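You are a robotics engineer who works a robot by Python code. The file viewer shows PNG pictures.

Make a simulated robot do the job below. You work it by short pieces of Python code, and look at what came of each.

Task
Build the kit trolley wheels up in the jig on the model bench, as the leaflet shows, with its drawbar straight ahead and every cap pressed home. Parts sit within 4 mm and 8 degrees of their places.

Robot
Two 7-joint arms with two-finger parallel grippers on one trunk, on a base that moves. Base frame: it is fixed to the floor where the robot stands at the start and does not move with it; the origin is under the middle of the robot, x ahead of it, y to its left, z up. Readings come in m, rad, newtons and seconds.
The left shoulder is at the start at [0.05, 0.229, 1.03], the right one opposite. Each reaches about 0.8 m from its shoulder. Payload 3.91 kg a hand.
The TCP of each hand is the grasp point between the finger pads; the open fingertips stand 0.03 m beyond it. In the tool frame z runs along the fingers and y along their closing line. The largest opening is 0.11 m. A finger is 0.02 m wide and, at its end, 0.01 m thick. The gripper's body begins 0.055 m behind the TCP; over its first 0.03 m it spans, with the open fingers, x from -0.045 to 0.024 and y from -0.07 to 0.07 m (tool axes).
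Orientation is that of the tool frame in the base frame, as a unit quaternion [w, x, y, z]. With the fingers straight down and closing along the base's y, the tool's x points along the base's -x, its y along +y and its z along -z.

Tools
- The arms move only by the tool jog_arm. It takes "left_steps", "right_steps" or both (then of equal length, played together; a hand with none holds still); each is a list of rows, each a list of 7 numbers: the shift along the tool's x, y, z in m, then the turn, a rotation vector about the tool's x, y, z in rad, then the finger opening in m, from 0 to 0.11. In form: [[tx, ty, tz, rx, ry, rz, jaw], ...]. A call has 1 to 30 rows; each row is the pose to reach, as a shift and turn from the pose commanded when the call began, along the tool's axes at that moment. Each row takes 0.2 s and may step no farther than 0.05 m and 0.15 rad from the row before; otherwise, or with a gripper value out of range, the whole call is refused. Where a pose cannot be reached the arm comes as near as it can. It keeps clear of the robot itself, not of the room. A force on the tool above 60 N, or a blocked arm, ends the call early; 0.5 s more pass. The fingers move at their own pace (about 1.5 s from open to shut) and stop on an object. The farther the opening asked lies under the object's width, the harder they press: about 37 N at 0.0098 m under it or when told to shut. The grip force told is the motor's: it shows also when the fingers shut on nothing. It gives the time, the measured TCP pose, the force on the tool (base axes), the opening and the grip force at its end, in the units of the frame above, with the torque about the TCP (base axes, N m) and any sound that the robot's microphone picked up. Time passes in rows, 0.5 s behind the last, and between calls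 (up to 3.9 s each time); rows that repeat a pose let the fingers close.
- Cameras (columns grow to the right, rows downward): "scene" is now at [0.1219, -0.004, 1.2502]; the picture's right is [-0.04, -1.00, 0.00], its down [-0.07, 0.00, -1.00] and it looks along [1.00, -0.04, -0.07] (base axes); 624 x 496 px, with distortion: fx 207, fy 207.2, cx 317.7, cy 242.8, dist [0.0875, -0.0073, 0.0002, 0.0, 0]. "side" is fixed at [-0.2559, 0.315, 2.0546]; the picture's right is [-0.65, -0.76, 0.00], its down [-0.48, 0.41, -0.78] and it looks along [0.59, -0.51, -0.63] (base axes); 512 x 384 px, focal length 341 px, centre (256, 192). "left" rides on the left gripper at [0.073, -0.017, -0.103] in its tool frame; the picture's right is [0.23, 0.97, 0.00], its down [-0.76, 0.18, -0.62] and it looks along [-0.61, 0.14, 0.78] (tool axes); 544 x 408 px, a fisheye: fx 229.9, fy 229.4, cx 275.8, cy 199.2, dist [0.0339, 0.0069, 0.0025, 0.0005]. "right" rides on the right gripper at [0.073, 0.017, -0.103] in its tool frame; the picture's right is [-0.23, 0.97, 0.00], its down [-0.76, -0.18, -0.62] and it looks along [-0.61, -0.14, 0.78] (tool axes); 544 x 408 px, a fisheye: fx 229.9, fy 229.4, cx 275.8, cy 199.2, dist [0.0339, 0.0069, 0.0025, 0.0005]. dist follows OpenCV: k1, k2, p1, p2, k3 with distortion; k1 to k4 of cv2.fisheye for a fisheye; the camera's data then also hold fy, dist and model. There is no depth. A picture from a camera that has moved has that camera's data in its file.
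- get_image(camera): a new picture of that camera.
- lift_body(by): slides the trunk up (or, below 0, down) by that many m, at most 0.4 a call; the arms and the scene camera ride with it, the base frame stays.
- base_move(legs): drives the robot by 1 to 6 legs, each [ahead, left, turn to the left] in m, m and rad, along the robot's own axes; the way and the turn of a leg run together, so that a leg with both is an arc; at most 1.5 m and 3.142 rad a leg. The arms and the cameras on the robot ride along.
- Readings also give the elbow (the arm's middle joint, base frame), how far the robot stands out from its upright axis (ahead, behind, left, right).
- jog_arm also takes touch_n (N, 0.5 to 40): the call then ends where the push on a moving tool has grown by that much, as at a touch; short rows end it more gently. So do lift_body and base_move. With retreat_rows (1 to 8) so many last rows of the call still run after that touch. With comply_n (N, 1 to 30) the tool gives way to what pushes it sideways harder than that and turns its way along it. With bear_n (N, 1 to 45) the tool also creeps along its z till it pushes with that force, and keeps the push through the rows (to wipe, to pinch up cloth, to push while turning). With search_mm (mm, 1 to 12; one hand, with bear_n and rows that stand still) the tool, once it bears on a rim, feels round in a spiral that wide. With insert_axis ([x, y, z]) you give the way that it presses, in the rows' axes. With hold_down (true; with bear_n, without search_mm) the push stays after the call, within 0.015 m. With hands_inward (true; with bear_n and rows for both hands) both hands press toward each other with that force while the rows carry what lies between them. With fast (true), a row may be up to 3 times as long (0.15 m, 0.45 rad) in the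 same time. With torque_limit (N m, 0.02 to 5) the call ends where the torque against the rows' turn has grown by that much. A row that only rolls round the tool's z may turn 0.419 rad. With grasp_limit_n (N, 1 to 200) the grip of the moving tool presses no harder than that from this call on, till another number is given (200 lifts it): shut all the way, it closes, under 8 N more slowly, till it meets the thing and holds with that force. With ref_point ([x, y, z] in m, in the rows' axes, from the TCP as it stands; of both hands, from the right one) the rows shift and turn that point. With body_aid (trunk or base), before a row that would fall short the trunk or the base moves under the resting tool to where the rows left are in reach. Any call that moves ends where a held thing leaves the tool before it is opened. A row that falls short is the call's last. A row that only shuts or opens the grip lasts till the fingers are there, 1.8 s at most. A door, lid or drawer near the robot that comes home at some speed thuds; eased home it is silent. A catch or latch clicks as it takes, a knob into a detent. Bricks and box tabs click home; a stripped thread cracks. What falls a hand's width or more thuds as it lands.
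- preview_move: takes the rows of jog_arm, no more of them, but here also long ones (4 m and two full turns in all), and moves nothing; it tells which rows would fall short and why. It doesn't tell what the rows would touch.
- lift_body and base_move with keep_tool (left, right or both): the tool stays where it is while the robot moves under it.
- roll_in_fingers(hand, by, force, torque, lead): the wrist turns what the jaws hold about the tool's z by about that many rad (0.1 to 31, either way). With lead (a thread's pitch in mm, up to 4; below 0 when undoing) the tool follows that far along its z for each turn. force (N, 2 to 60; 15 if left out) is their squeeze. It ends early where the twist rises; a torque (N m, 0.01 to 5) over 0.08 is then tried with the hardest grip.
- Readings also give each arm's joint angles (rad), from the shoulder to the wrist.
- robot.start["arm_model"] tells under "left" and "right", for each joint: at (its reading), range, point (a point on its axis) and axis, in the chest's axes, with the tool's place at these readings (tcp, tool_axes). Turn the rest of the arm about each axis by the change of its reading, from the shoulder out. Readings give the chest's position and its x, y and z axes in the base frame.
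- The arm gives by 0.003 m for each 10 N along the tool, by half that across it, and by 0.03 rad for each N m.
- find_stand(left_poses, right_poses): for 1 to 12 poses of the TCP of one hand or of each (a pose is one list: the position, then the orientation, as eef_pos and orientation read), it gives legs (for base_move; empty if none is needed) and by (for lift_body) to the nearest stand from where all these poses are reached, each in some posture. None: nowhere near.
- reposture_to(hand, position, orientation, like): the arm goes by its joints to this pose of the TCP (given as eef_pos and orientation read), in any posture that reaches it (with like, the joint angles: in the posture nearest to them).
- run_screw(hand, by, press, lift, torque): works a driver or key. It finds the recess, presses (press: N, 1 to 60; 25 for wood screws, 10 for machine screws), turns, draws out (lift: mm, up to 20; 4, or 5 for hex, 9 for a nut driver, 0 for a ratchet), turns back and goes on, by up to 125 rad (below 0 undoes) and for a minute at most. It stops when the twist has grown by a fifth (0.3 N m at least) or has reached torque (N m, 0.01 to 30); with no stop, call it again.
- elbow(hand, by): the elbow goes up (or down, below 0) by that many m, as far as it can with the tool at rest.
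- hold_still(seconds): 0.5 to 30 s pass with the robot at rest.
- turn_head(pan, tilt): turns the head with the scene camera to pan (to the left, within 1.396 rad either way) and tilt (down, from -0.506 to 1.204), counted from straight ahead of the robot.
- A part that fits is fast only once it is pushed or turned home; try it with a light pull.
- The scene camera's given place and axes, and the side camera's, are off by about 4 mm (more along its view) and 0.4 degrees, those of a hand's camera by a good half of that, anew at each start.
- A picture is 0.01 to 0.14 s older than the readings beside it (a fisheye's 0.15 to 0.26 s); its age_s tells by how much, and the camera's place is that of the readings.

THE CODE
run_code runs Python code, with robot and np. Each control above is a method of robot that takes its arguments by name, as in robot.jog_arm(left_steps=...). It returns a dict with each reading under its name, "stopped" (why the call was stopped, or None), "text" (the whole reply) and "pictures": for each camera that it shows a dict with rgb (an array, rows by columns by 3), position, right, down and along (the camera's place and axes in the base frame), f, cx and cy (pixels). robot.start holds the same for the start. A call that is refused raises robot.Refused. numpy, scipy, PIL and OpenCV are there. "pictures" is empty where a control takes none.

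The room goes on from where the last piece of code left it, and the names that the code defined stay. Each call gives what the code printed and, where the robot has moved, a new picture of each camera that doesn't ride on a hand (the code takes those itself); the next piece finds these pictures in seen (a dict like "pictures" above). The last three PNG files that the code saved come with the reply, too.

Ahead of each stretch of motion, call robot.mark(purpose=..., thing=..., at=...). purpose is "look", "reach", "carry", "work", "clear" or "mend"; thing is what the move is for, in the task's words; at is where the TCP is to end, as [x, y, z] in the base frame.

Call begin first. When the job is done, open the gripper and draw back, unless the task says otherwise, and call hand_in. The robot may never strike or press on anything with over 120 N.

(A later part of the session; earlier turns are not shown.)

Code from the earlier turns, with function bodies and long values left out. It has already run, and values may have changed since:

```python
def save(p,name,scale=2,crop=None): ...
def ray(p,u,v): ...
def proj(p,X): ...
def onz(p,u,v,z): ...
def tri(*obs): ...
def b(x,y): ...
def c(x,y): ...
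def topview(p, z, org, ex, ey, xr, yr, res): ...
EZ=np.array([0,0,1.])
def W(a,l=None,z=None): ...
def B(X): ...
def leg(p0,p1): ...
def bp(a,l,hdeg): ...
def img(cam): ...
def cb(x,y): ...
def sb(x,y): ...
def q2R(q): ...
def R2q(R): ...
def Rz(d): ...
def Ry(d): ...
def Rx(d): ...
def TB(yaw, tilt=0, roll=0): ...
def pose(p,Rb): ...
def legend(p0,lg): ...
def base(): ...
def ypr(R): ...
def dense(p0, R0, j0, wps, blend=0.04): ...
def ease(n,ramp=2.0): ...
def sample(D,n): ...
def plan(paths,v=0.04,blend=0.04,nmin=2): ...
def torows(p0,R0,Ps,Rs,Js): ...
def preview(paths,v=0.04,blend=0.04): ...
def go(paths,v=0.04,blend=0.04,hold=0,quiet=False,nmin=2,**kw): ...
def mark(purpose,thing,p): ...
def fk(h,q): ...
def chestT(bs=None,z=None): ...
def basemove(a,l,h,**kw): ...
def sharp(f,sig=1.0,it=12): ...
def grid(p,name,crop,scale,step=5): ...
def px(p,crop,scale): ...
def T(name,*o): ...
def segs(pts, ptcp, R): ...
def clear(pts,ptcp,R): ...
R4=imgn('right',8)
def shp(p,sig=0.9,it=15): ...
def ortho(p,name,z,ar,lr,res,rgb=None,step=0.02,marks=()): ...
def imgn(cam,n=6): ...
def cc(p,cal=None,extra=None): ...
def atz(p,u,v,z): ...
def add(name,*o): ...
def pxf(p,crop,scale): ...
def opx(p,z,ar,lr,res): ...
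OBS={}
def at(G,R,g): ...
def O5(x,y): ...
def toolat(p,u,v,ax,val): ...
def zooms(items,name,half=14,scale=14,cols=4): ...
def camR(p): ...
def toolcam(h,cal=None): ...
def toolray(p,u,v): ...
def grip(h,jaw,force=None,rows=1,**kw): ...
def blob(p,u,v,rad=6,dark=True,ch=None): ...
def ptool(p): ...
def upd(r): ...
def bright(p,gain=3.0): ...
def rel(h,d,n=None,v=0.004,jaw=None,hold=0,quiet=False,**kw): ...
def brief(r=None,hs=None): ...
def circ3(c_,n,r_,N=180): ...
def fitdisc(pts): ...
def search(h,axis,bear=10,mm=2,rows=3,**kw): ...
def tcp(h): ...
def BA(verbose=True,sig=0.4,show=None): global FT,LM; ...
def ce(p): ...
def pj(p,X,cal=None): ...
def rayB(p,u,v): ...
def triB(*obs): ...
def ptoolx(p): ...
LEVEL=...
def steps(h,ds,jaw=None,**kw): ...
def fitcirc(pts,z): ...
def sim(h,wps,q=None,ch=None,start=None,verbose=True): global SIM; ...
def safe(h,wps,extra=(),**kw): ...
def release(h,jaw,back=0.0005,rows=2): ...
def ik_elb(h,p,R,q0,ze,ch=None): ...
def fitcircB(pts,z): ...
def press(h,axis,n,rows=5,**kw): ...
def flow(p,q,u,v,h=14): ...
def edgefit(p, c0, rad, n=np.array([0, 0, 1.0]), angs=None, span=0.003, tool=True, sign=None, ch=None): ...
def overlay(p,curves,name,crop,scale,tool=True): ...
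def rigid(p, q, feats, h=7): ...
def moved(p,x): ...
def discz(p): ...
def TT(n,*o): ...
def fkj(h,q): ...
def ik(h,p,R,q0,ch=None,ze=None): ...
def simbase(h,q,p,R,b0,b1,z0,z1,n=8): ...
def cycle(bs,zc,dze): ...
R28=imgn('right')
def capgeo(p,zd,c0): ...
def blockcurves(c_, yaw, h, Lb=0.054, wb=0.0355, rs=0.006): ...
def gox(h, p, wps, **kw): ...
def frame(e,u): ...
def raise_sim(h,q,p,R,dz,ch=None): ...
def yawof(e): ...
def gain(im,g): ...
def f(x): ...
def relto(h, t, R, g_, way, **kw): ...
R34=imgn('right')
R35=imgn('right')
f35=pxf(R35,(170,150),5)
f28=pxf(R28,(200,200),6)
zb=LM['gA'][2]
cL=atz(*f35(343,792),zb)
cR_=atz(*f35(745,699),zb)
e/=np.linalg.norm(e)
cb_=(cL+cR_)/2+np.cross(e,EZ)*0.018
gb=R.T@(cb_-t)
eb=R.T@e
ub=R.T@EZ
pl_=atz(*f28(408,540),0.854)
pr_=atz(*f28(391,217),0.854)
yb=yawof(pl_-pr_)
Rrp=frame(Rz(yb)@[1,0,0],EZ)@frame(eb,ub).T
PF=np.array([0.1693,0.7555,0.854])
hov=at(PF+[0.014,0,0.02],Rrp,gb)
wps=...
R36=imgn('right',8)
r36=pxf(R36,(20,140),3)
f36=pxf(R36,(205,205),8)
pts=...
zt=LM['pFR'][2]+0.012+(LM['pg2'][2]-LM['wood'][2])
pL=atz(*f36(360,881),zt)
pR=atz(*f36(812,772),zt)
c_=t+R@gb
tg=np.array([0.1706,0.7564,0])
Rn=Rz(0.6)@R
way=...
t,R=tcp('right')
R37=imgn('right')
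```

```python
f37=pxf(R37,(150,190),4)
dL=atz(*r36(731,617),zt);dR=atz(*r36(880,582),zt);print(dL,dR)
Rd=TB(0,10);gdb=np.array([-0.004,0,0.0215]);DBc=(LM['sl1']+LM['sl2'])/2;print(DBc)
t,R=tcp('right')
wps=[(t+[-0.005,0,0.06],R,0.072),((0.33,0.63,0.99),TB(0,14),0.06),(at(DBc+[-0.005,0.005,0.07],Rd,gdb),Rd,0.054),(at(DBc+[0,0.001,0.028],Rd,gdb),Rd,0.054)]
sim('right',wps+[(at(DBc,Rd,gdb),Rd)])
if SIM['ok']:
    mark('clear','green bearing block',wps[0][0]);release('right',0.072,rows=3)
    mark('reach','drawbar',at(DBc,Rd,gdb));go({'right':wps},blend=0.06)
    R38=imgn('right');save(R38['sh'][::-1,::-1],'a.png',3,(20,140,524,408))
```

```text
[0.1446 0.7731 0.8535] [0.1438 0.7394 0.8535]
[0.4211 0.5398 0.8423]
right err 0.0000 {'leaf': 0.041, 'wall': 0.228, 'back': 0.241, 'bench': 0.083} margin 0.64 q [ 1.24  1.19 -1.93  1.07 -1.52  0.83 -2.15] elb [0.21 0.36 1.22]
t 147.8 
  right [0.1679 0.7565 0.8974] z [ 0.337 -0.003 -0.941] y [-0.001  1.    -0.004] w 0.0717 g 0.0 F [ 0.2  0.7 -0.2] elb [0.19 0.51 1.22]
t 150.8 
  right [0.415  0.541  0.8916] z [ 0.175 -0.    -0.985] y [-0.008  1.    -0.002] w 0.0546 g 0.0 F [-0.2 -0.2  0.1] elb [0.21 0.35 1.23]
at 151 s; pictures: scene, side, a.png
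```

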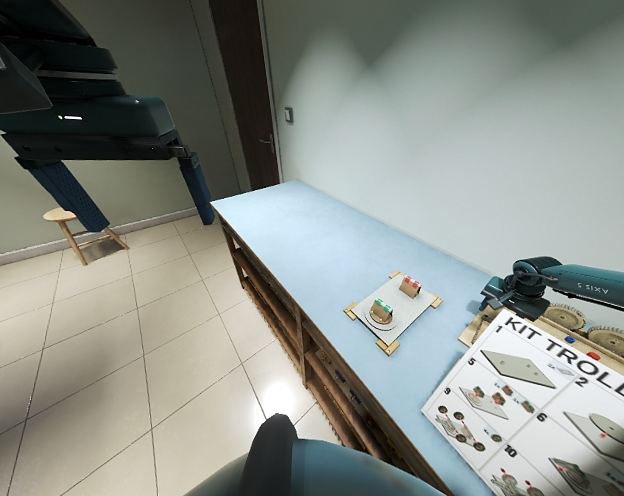

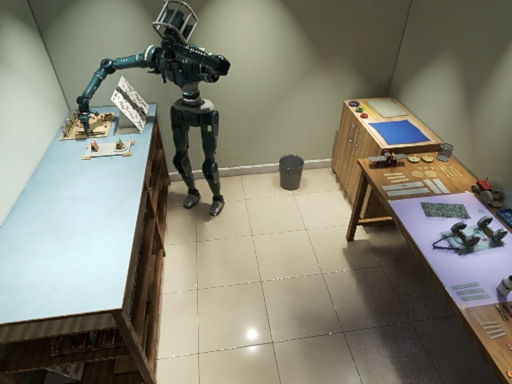

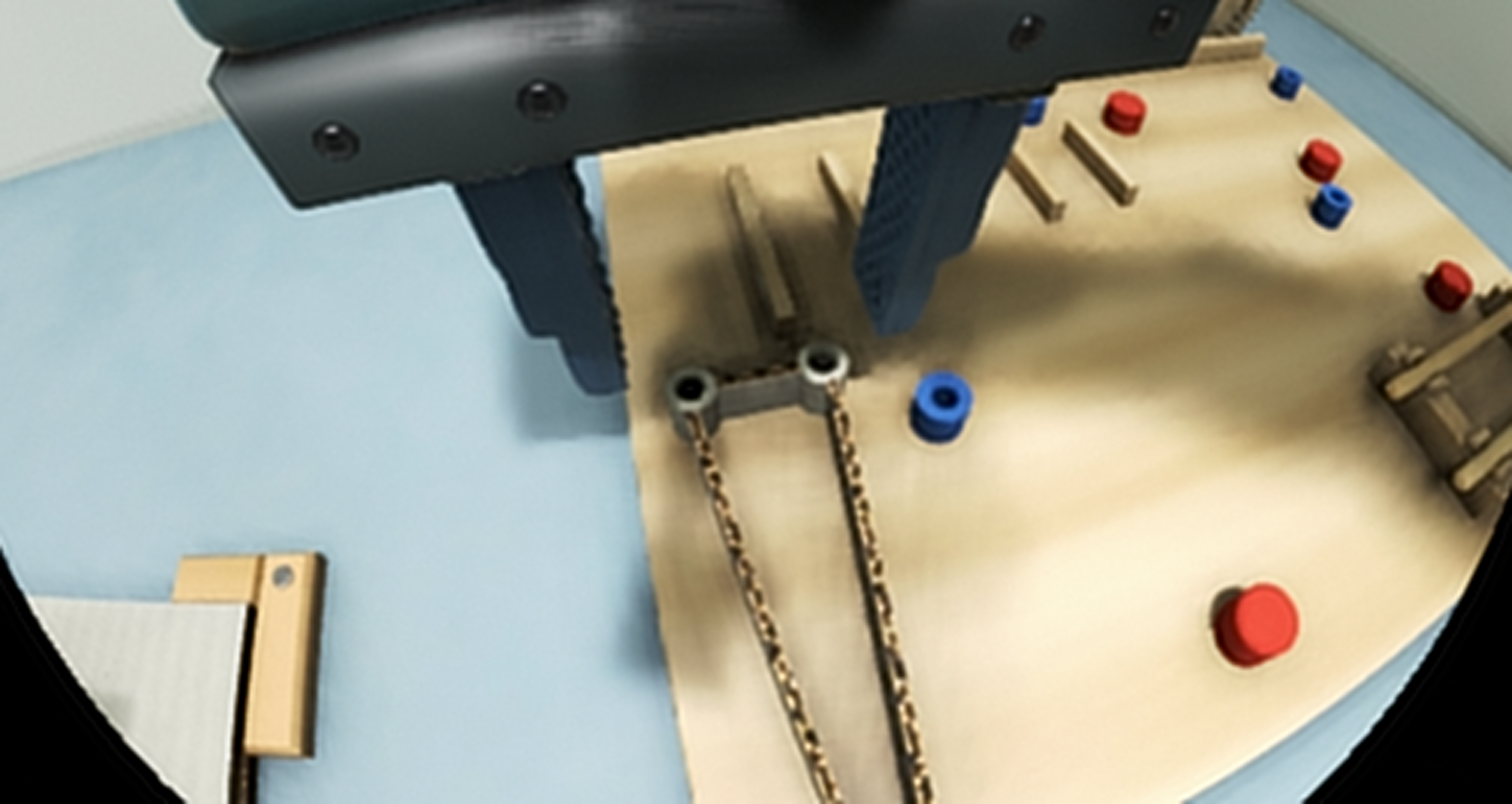

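```python
r38=pxf(R38,(20,140),3)
add('sl1',blob(*r38(690,388),rad=7));add('sl2',blob(*r38(823,361),rad=7));add('b1',r38(944,398));add('red1',r38(1264,618));add('red2',r38(1126,103));add('b3',r38(1335,195));add('sBR',r38(283,576))
BA(show=['sl1','sl2','b1'])
DBc=(LM['sl1']+LM['sl2'])/2+[0,0.0008,0];gdb=np.array([-0.004,0,0.0205])
r=gox('right',R38,[(at(DBc+[0,0,0.018],Rd,gdb),Rd,0.054),(at(DBc,Rd,gdb),Rd,0.054)],v=0.008,blend=0.01,touch_n=4)
if not r['stopped']: grip('right',0,25)
R39=imgn('right');save(gain(R39['sh'][::-1,::-1],1.3),'b.png',5,(170,170,400,360))
```

```text
right [ 0.6  2.6 -2.3 -3.2 -0.2 -2.7] +- [0.3 0.5 0.6 1.5 1.3 1.2]
sl1      [0.4212 0.5568 0.8424] [0.5 0.4 0.9] [0.2, 0.3, 0.3, 0.1, 0.1, 0.6, 0.3]
sl2      [0.4212 0.5229 0.8424] [0.4 0.4 0.9] [0.2, 0.1, 0.1, 0.5, 0.1, 0.2, 3.8]
b1       [0.4052 0.4949 0.8378] [0.4 0.4 0.9] [0.4, 0.4, 0.4, 0.4, 0.4, 0.2, 0.0, 0.9]
t 152.6 
  right [0.4134 0.5418 0.8613] z [ 0.175 -0.002 -0.985] y [ 0.001  1.    -0.002] w 0.0546 g 0.1 F [-0.4  0.4 -0.4] elb [0.21 0.36 1.22]
t 153.5 
  right [0.4125 0.5416 0.8609] z [ 0.174 -0.002 -0.985] y [ 0.001  1.    -0.002] w 0.0459 g 20.9 F [0.2 0.6 0.3] elb [0.21 0.36 1.22]
at 153 s; pictures: scene, side, b.png
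```

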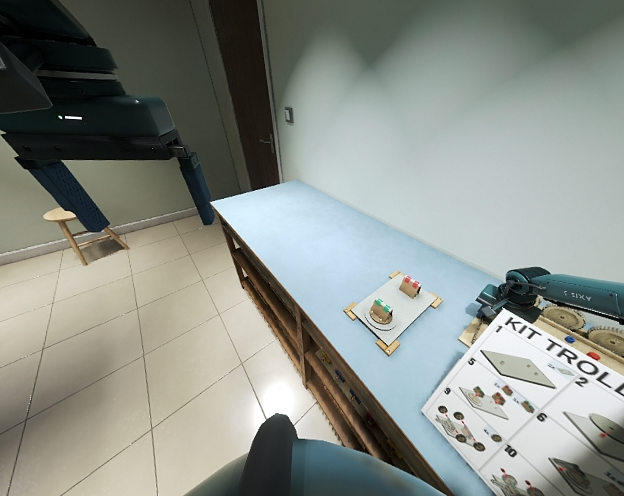

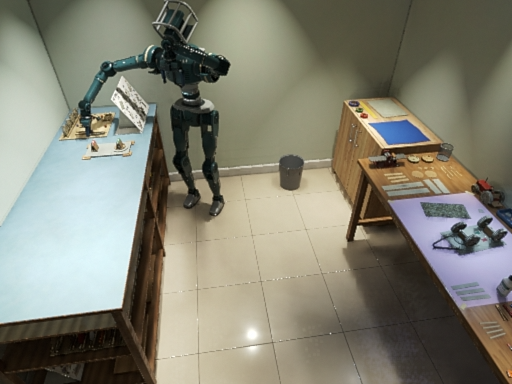

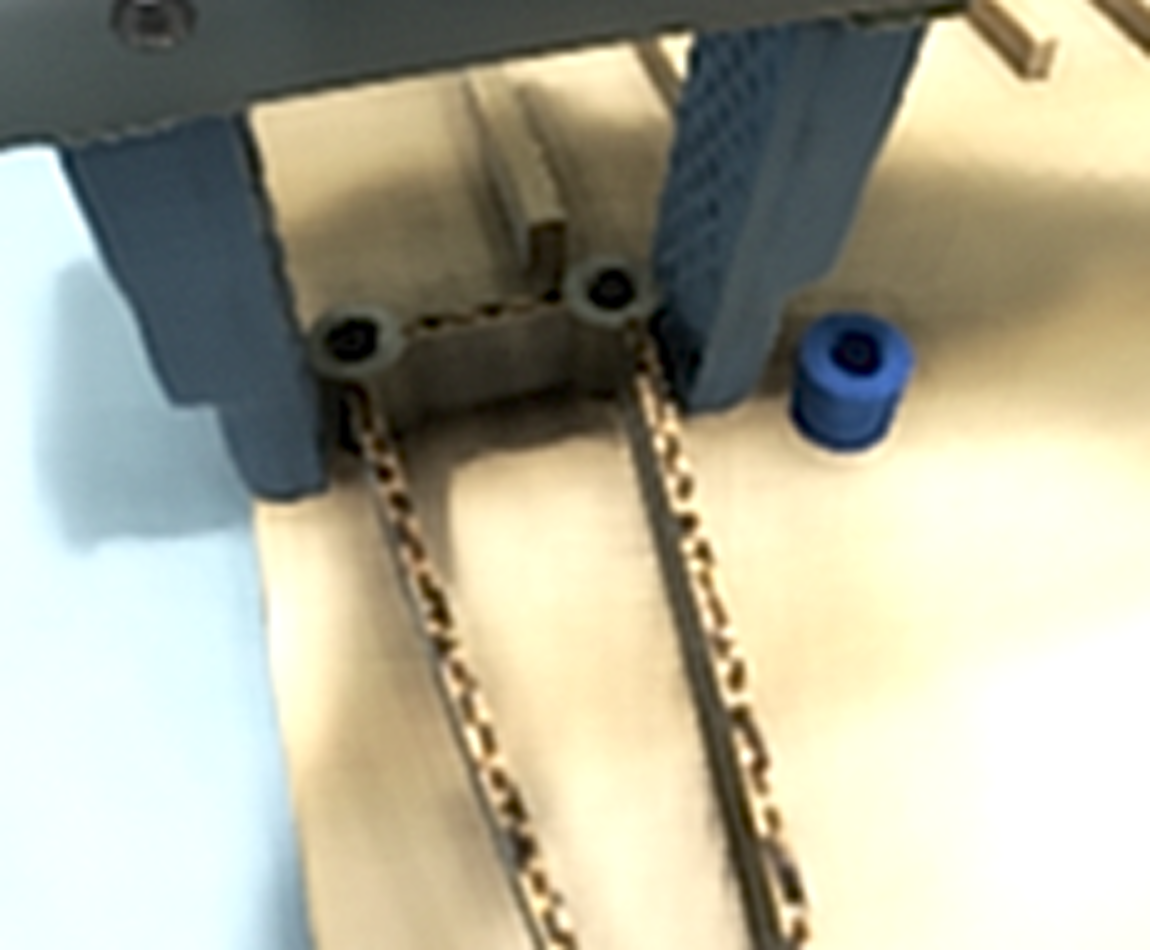

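```python
OBS['sl2'].pop();OBS['sl2'].append(r38(823,361))
f39=pxf(R39,(170,170),5);add('b1',f39(857,352));add('sl1',f39(351,341));add('sl2',f39(611,290));OBS['sl1'].pop();OBS['sl2'].pop()
BA(show=['sl1','sl2'])
t,R=ptoolx(R39);s1=atz(*f39(351,341),LM['sl1'][2]);s2=atz(*f39(611,290),LM['sl1'][2]);print(s1,s2,np.linalg.norm(s1-s2))
gs=R.T@((s1+s2)/2-t);es=R.T@(s1-s2)/np.linalg.norm(s1-s2);us=R.T@EZ;print(gs,es,us)
Rdp=frame(Rz(90.5)@[1,0,0],EZ)@frame(es,us).T
DP=np.array([0.1443,0.7563,0.8535]);HS=0.015
t,R=tcp('right');hov=at(DP+[0.002,-0.009,0.02+HS],Rdp,gs)
wps=[(t+[0,0.002,0.03],R,0),(t+[-0.03,0.07,0.085],R,0),((0.22,0.68,0.965),Rdp,0),(hov+[0,-0.015,0.04],Rdp,0),(hov,Rdp,0)]
mark('carry','drawbar onto the front pegs',at(DP+[0,0,0.003],Rdp,gs))
safe('right',wps,[(at(DP,Rdp,gs),Rdp)],blend=0.05)
R40=imgn('right',8);save(R40['sh'][::-1,::-1],'a.png',3,(20,140,524,408));save(gain(R40['sh'][::-1,::-1],1.5),'b.png',9,(200,205,330,315))
```

```text
right [ 0.7  2.7 -2.2 -3.2 -0.2 -2.7] +- [0.3 0.5 0.6 1.5 1.3 1.2]
sl1      [0.4212 0.5567 0.8423] [0.5 0.4 0.9] [0.2, 0.3, 0.2, 0.1, 0.1, 0.6, 0.4]
sl2      [0.4211 0.5227 0.8423] [0.4 0.4 0.9] [0.2, 0.0, 0.1, 0.4, 0.1, 0.3, 0.5]
[0.4208 0.559  0.8423] [0.4209 0.5244 0.8423] 0.03460160394270436
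[-0.0058 -0.0001  0.0191] [ 0.0041  1.     -0.001 ] [-0.1742 -0.0003 -0.9847]
right err 0.0000 {'leaf': 0.036, 'wall': 0.249, 'back': 0.242, 'bench': 0.089} margin 0.71 q [ 1.27  0.72 -1.85  1.56 -1.99  1.17 -1.1 ] elb [0.19 0.51 1.2 ]
t 156.4 
  right [0.1389 0.7479 0.9071] z [ 0.172  0.002 -0.985] y [0.001 1.    0.002] w 0.0459 g 21.1 F [ 0.6 -0.1  0.2] elb [0.2  0.49 1.22]
at 156 s; pictures: scene, side, a.png, b.png
```

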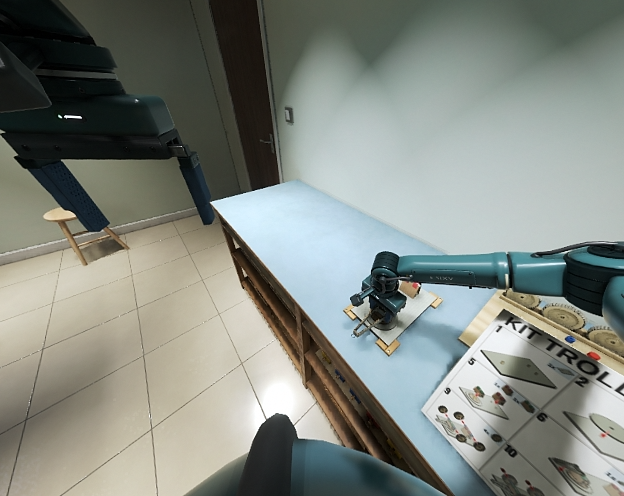

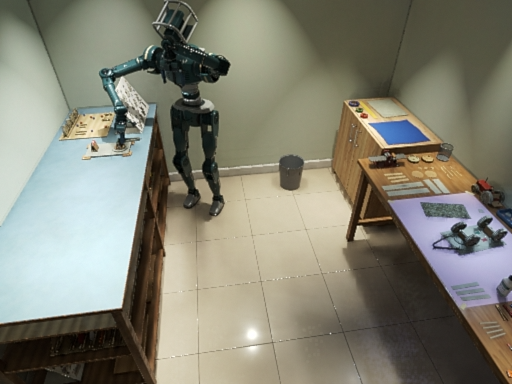

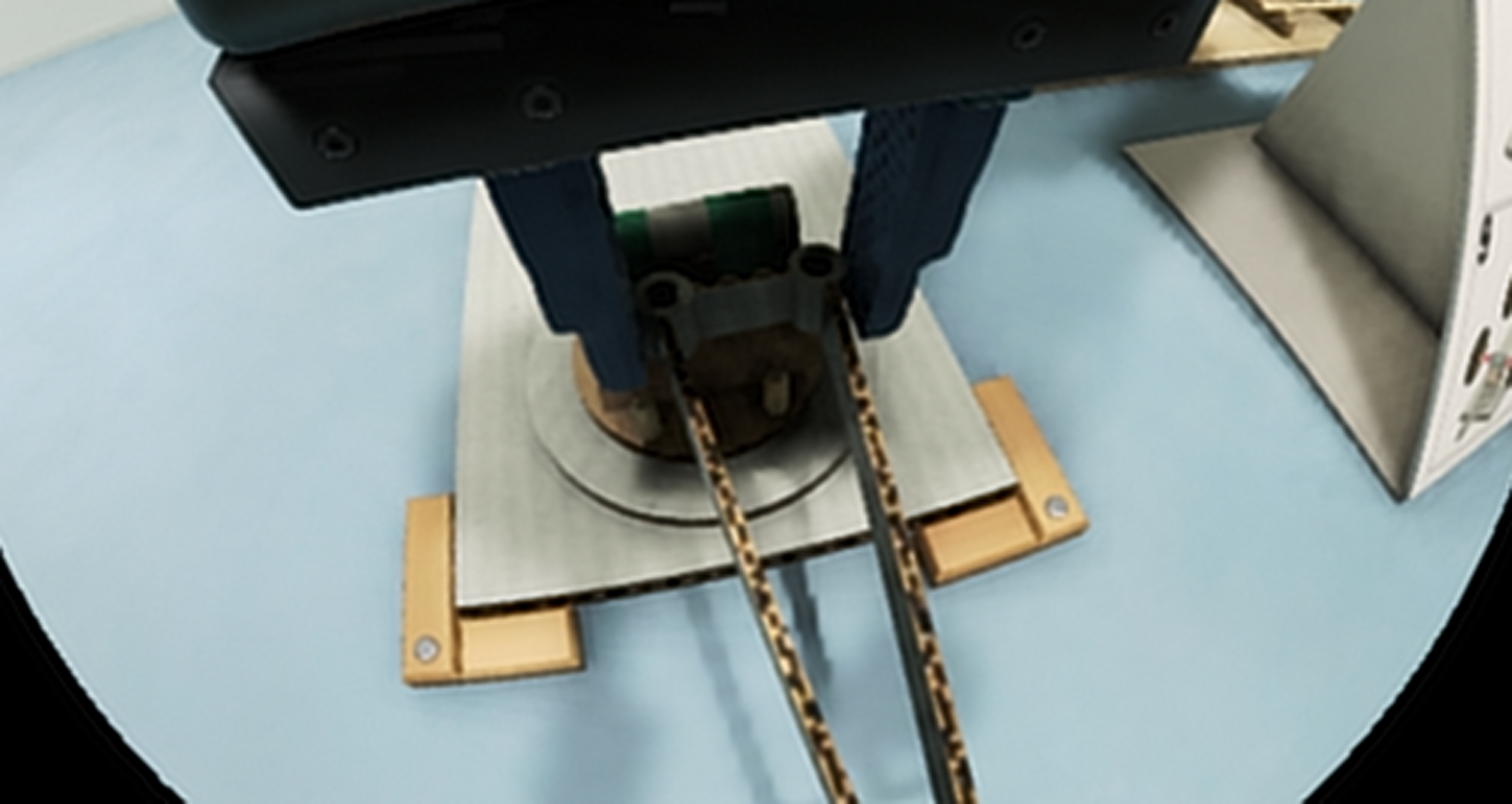

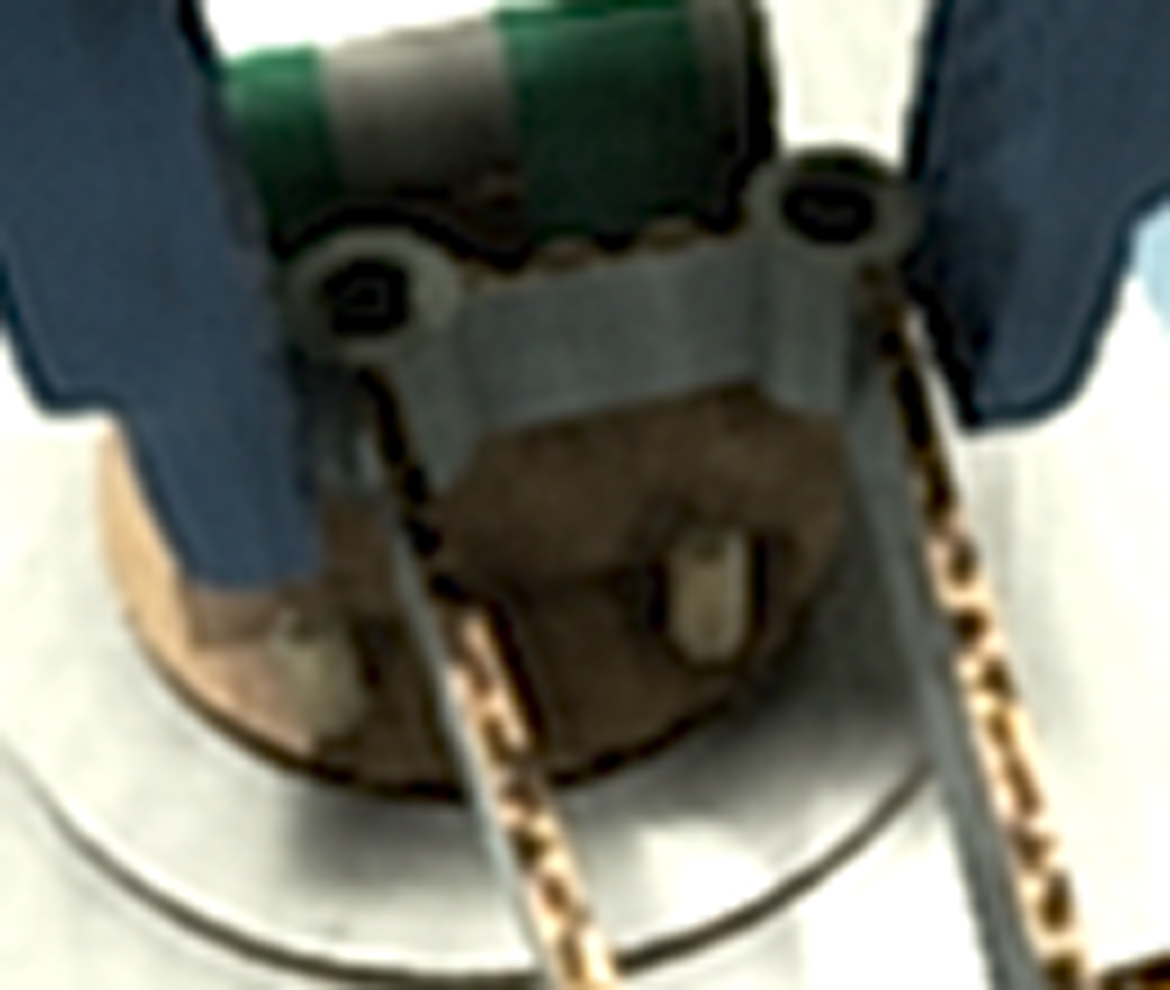

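```python
r40=pxf(R40,(20,140),3);f40=pxf(R40,(200,205),9)
add('sFL',r40(426,649));add('sFR',r40(1057,507));BA(show=[])
t,R=ptoolx(R40);zt=0.854
pL=atz(*f40(302,627),zt);pR=atz(*f40(708,547),zt);c_=t+R@gs
s1=atz(*f40(368,298),c_[2]);s2=atz(*f40(830,207),c_[2])
print(pL,pR,np.linalg.norm(pL-pR),yawof(pL-pR));print(s1,s2,yawof(s1-s2),R@us,c_)
print(atz(*f37(418,461),zt),atz(*f37(640,410),zt))
gs=R.T@((s1+s2)/2-t);c_=(s1+s2)/2
tg=(pL+pR)/2;tg[0]=(tg[0]+0.1442)/2;dy=(yawof(pL-pR)+90.3)/2-yawof(s1-s2);print(tg,dy)
Rn=Rz(dy)@R
way=[(np.r_[c_[:2]+(tg-c_)[:2]*f_,z+HS],Rn) for f_,z in((0.25,0.870),(0.65,0.865),(1,0.861),(1,0.8575),(1,0.855),(1,0.853),(1,0.85),(1,0.847),(1,0.844),(1,0.842),(1,0.840),(1,0.838),(1,0.836))]
if abs(dy)<2 and abs(tg[0]-0.1443)<0.002:
    r=relto('right',t,R,gs,way,touch_n=6)
    t,R=tcp('right');print('bottom',t+R@gs-[0,0,HS])
    R41=imgn('right');save(gain(R41['sh'][::-1,::-1],1.3),'a.png',4,(150,190,400,370))
```

```text
right [ 0.7  2.6 -2.2 -3.3 -0.3 -2.7] +- [0.3 0.5 0.6 1.5 1.3 1.2]
[0.1449 0.7744 0.854 ] [0.1446 0.74   0.854 ] 0.03432927882948258 89.58325973850279
[0.1482 0.7639 0.8889] [0.1483 0.7297 0.8889] 90.13869899088185 [ 0.0011 -0.0004  1.    ] [0.1483 0.747  0.8889]
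[0.1458 0.7732 0.854 ] [0.1457 0.7379 0.854 ]
[0.1445 0.7572 0.854 ] -0.19706912163046297
t 159.5 ['heard: snap', "stopped in row 12 (right hand): the force on the tool changed by as much as was asked; the commanded pose now lies on the row's line, as far along as the tool got"]
  right [0.1352 0.7571 0.8747] z [ 0.172  0.002 -0.985] y [0.001 1.    0.002] w 0.0459 g 21.0 F [ 0.7 -0.3  0.8] elb [0.19 0.5  1.2 ]
bottom [0.1442 0.7568 0.8419]
at 159 s; pictures: scene, side, a.png
```

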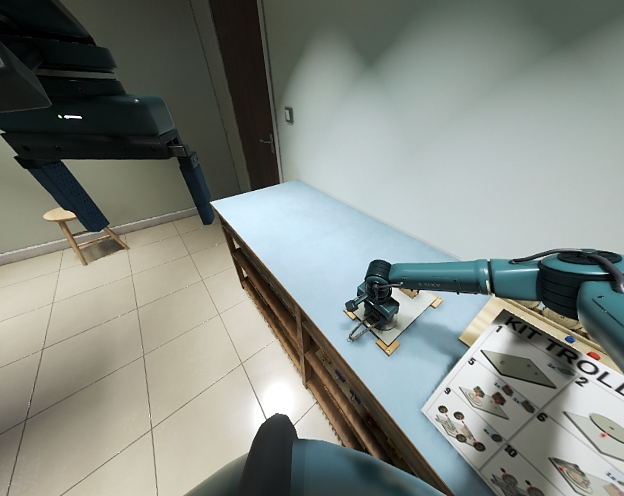

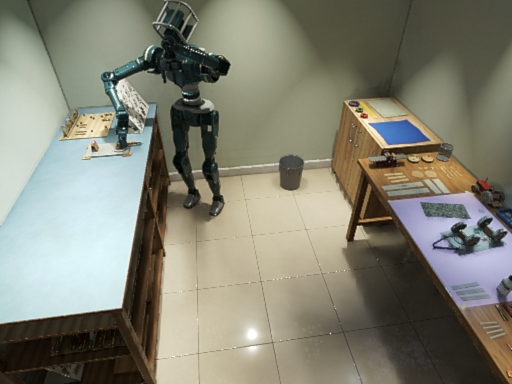

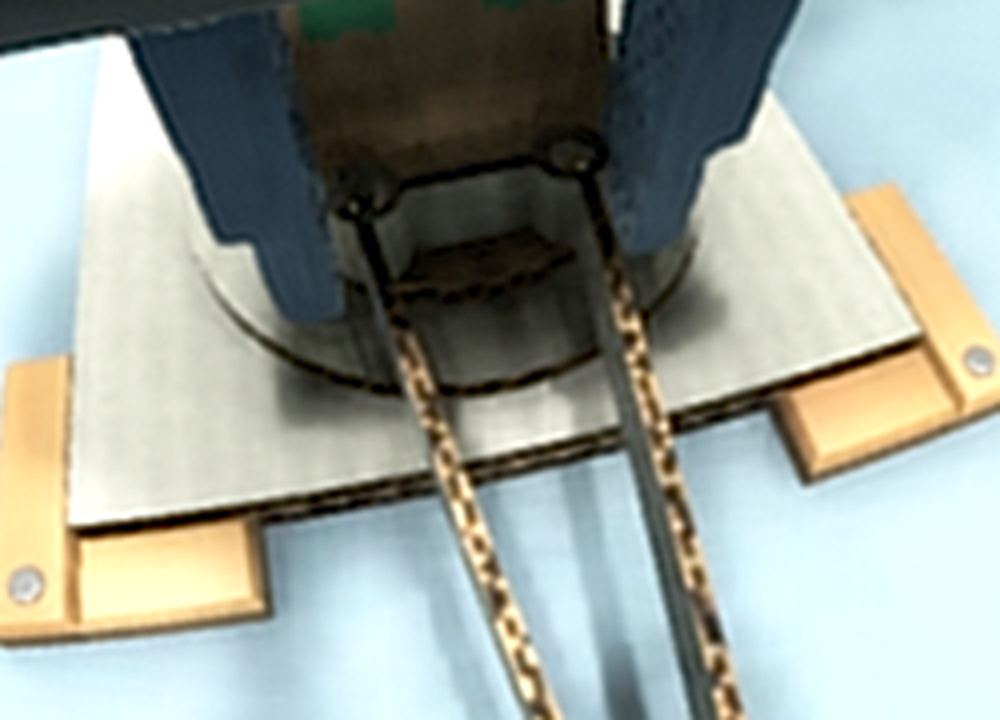

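```python
save(gain(R34['sh'][::-1,::-1],1.4),'a.png',8,(355,235,510,395));save(R4['sh'][::-1,::-1],'b.png',10,(290,290,415,375))
```

```text
at 159 s; pictures: a.png, b.png
```

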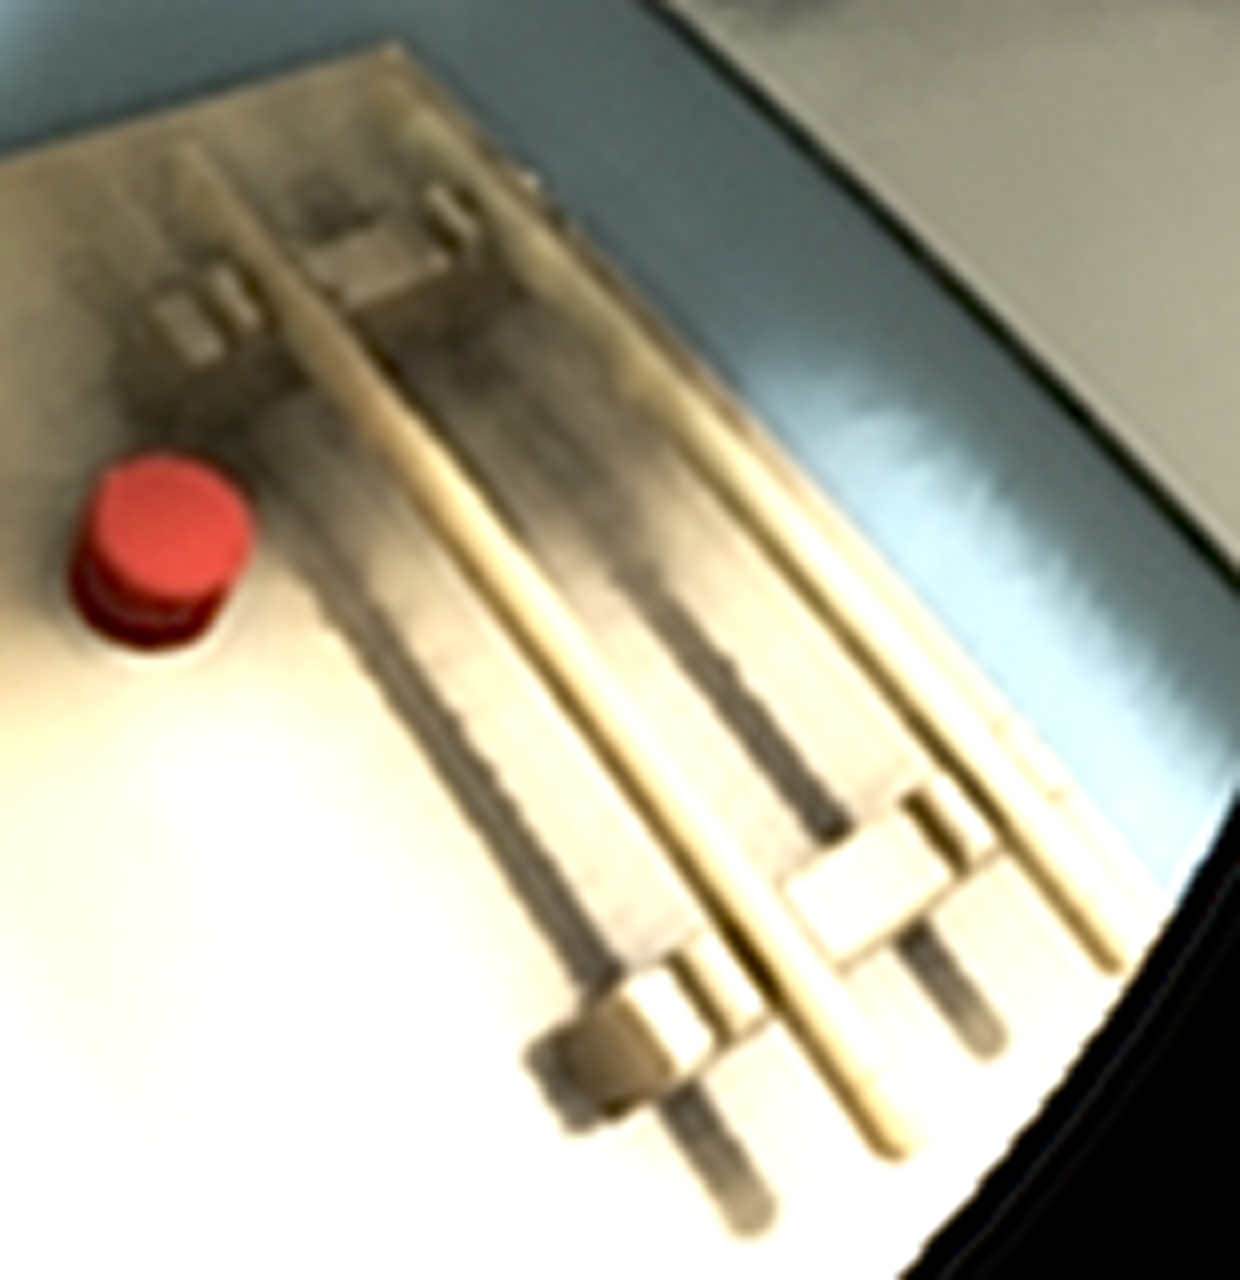

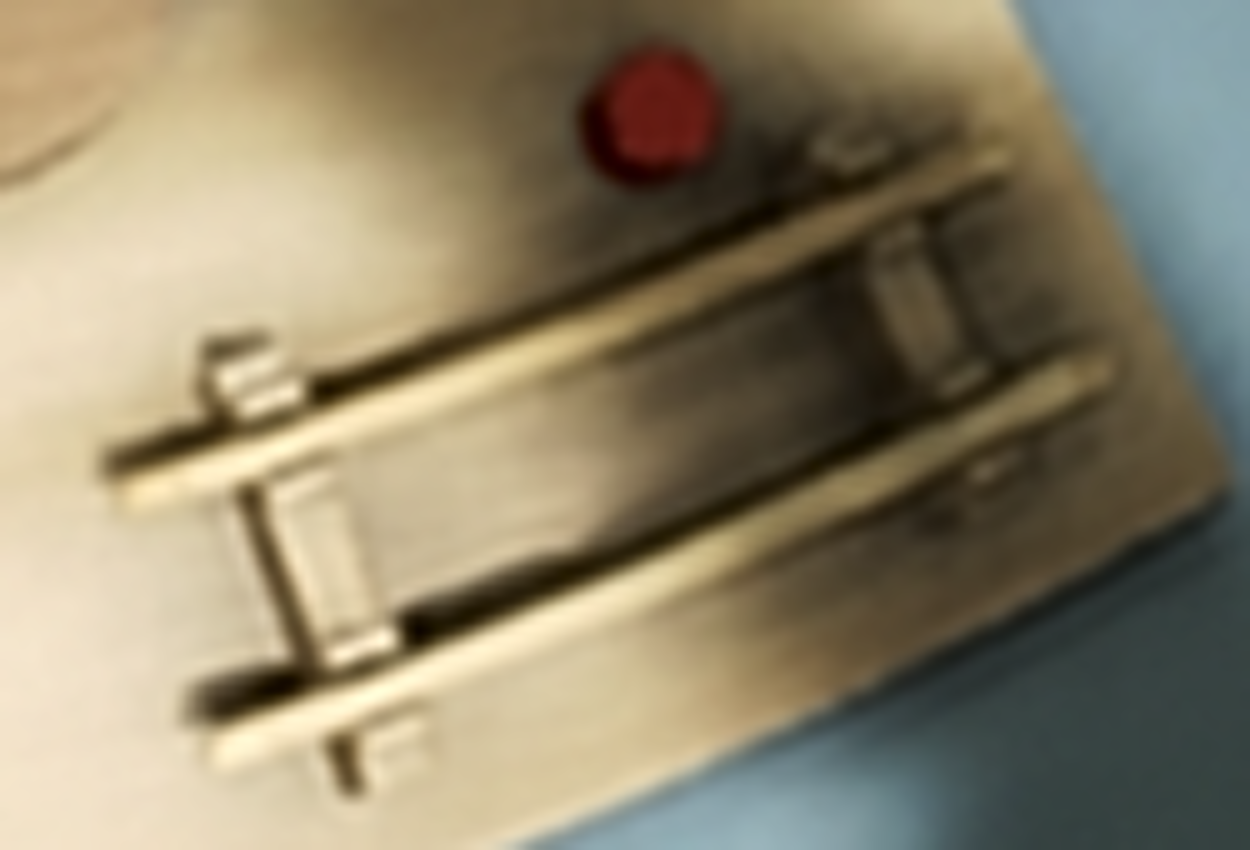

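```python
m34=pxf(R34,(355,235),8);m4=pxf(R4,(290,290),10)
add('a1L',m34(903,1148),m4(115,497),r38(1389,390));add('a1R',m34(185,150),m4(1008,158));add('a2L',m34(1130,958),m4(208,755),r38(1456,482));add('a2R',m34(415,122),m4(1112,365));LEVEL.append(['a1L','a1R','a2L','a2R'])
BA(show=['a1L','a1R','a2L','a2R'])
Ra=TB(-90,20);ga=np.array([0,0,0.0235])
A1=(LM['a1L']+LM['a1R'])/2;A2=(LM['a2L']+LM['a2R'])/2;print(A1,A2,np.linalg.norm(LM['a1L']-LM['a1R']))
ZA=0.8862
t,R=tcp('right');q=None;s0=(t,R)
for A,a_ in((A1,0.330),(A2,0.170)):
    w=[(s0[0]+[0,0,0.07],s0[1]),((0.34,0.60,1.03),TB(-60,20)),(at(A+[0,0.02,0.10],Ra,ga),Ra),(at(A,Ra,ga),Ra)];q=sim('right',w,q=q,start=s0);s0=w[-1]
    w=[(at(A+[0,0.01,0.08],Ra,ga),Ra),(at([0.34,0.60,0.96],Ra,ga),Ra),(at([a_,0.645,0.93],Ra,ga),Ra),(at([a_,0.655,ZA],Ra,ga),Ra),(at([a_,0.712,ZA],Ra,ga),Ra),(at([a_,0.63,ZA],Ra,ga),Ra),(at([a_,0.68,ZA],Ra,ga),Ra)];q=sim('right',w,q=q,start=s0);s0=w[-1]
```

```text
right [ 0.7  2.6 -2.2 -3.2 -0.4 -2.7] +- [0.3 0.5 0.6 1.5 1.3 1.2]
a1L      [0.3553 0.3622 0.8428] [0.4 0.5 0.9] [0.3, 0.6, 0.1]
a1R      [0.3518 0.2278 0.843 ] [0.6 0.8 1. ] [0.3, 0.4]
a2L      [0.3207 0.3623 0.8428] [0.5 0.5 0.9] [0.3, 0.4, 0.5]
a2R      [0.3194 0.2338 0.8429] [0.8 0.9 1. ] [0.8, 3.9]
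[0.3536 0.295  0.8429] [0.3201 0.2981 0.8428] 0.13446003761269723
right err 0.0000 {'leaf': 0.04, 'wall': 0.108, 'back': 0.251, 'bench': 0.084} margin 0.40 q [ 1.28  1.57 -2.15  1.33 -1.62  0.99 -0.68] elb [0.18 0.25 1.26]
right err 0.0000 {'leaf': 0.05, 'wall': 0.111, 'back': 0.251, 'bench': 0.091} margin 0.43 q [ 1.32  0.68 -1.83  0.73 -1.54  1.45 -0.44] elb [0.18 0.52 1.21]
right err 0.0000 {'leaf': 0.033, 'wall': 0.088, 'back': 0.275, 'bench': 0.084} margin 0.26 q [ 1.46  1.65 -2.3   1.49 -1.74  1.02 -0.56] elb [0.17 0.23 1.26]
right err 0.0000 {'leaf': 0.034, 'wall': 0.092, 'back': 0.267, 'bench': 0.091} margin 0.28 q [ 1.44  0.78 -1.99  1.46 -1.55  1.39  0.17] elb [0.2  0.49 1.24]
at 159 s; pictures: none, as the robot has not moved
```

```python
del OBS['a2R'];LEVEL[-1].remove('a2R')
t,R=tcp('right')
mark('clear','drawbar',t+[-0.005,0,0.07]);release('right',0.056,rows=3)
t,R=tcp('right');A=np.array([0.3537,0.299,0.843]);Ra=TB(-91.4,20)
mark('reach','rear axle',at(A,Ra,ga))
safe('right',[(t+[-0.005,0,0.075],R,0.056),((0.34,0.60,1.03),TB(-60,20),0.03),(at(A+[0,0.02,0.10],Ra,ga),Ra,0.022),(at(A+[0,0.008,0.03],Ra,ga),Ra,0.022)],[(at(A,Ra,ga),Ra)],blend=0.06)
R42=imgn('right');save(gain(R42['sh'][::-1,::-1],1.0),'a.png',3,(20,140,524,408))
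```

```text
t 160.4 
  right [0.1351 0.7572 0.8747] z [ 0.172  0.002 -0.985] y [0.001 1.    0.002] w 0.0558 g 0.1 F [ 0.5 -0.4  0.7] elb [0.19 0.51 1.2 ]
right err 0.0000 {'leaf': 0.04, 'wall': 0.112, 'back': 0.251, 'bench': 0.084} margin 0.40 q [ 1.28  1.56 -2.14  1.32 -1.61  1.   -0.66] elb [0.18 0.26 1.26]
t 165.1 
  right [0.3536 0.3145 0.8949] z [-0.012 -0.342 -0.939] y [ 1.    -0.029 -0.003] w 0.0219 g 0.1 F [0.9 0.6 0.6] elb [0.17 0.24 1.27]
at 165 s; pictures: scene, side, a.png
```

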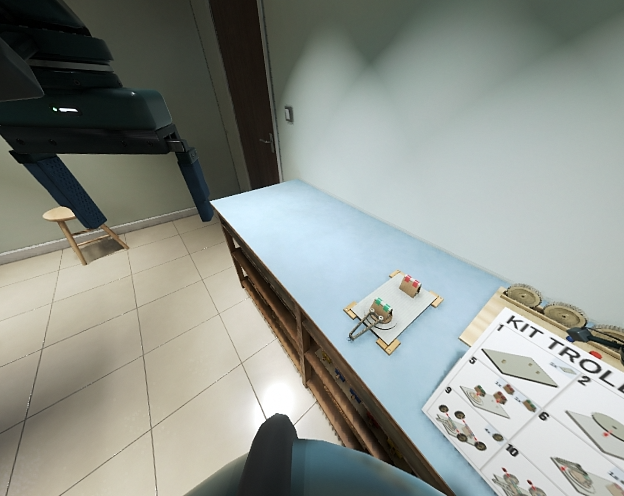

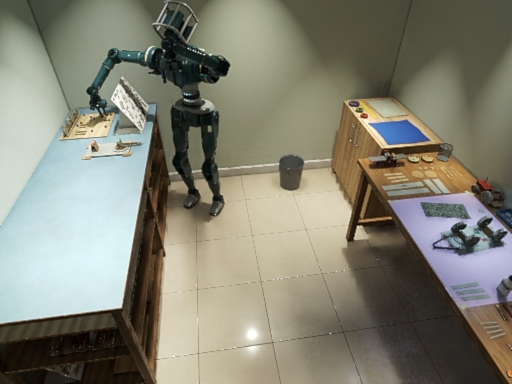

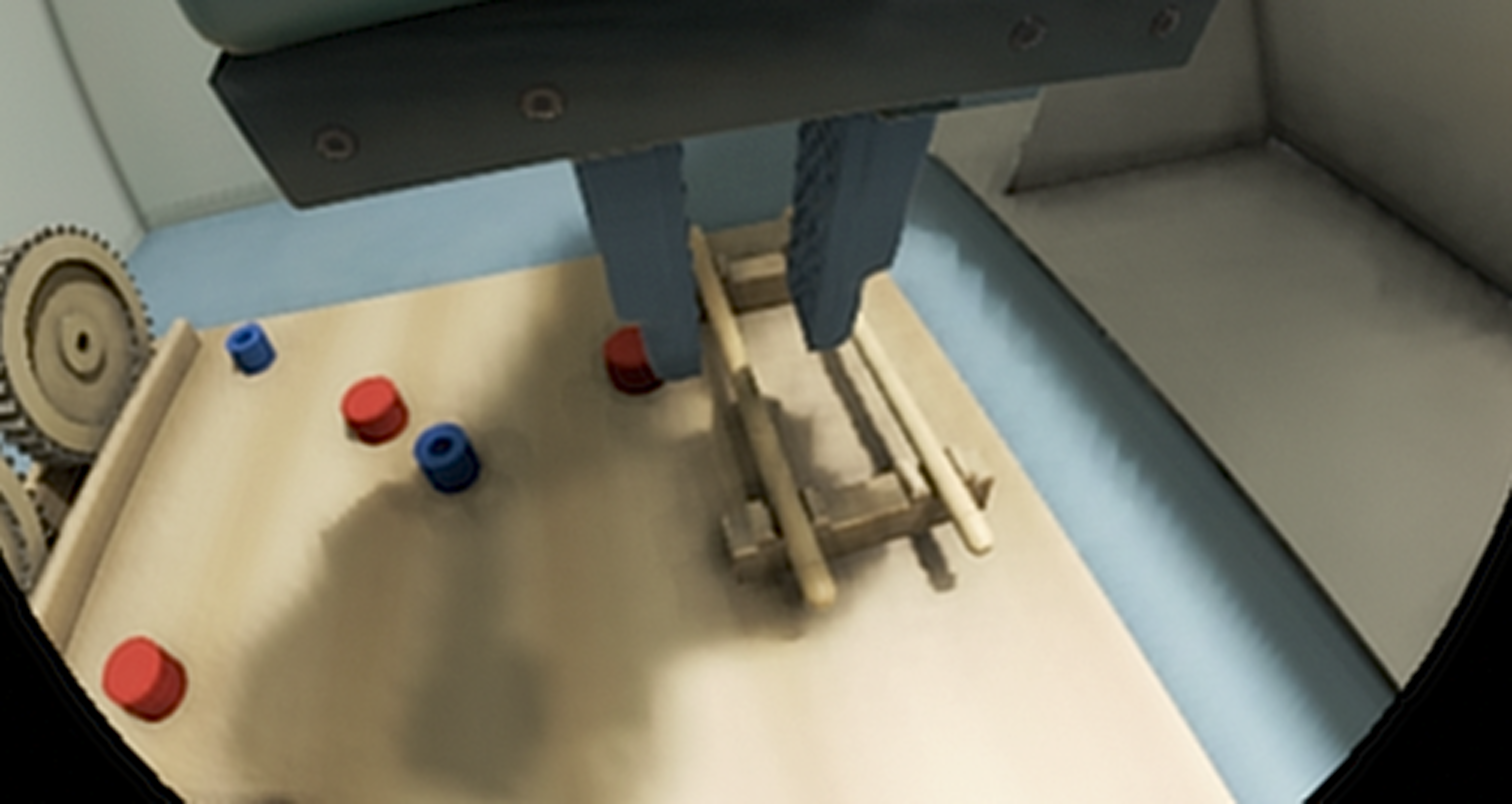

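```python
r42=pxf(R42,(20,140),3)
add('a1L',r42(822,602));add('a1R',r42(697,231));add('a2L',r42(983,547));add('b3',r42(441,446));add('red3',r42(372,398));add('b4',r42(245,335));add('red2',r42(134,668));add('w4',r42(83,342))
BA(show=['a1L','a1R','a2L','b3'])
e=LM['a1L']-LM['a1R'];ya=yawof(e);e/=np.linalg.norm(e);A=LM['a1L']-e*0.064;print(A,ya)
Ra=TB(ya-180,20)
r=gox('right',R42,[(at(A+[0,0.003,0.015],Ra,ga),Ra,0.022),(at(A,Ra,ga),Ra,0.022)],v=0.012,blend=0.01)
grip('right',0,30)
R43=imgn('right',8);save(gain(R43['sh'][::-1,::-1],1.2),'a.png',5,(170,190,420,408))
```

```text
right [ 0.7  2.8 -2.4 -2.9 -0.5 -2.5] +- [0.3 0.5 0.6 1.4 1.3 1.2]
b3       [0.4347 0.2962 0.8381] [0.4 0.5 0.8] [0.1, 0.2, 0.3, 0.4, 0.2, 0.2, 0.3, 0.2]
a1L      [0.3552 0.3621 0.8428] [0.4 0.5 0.9] [0.3, 0.5, 0.1, 0.1]
a1R      [0.3521 0.2278 0.843 ] [0.5 0.8 0.9] [0.5, 0.1, 0.3]
a2L      [0.3207 0.3621 0.8428] [0.4 0.5 0.9] [0.0, 0.4, 0.4, 0.2]
[0.3537 0.2981 0.8429] 88.68725524861063
t 166.3 
  right [0.3553 0.3068 0.8665] z [-0.004 -0.341 -0.94 ] y [ 1.    -0.015  0.001] w 0.0219 g 0.1 F [-0.2 -0.5  0.4] elb [0.18 0.25 1.26]
t 167.3 
  right [0.3554 0.3067 0.8669] z [-0.003 -0.341 -0.94 ] y [ 1.    -0.015  0.002] w 0.0047 g 31.4 F [ 1.1 -0.1  0.9] elb [0.18 0.25 1.26]
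at 167 s; pictures: scene, side, a.png
```

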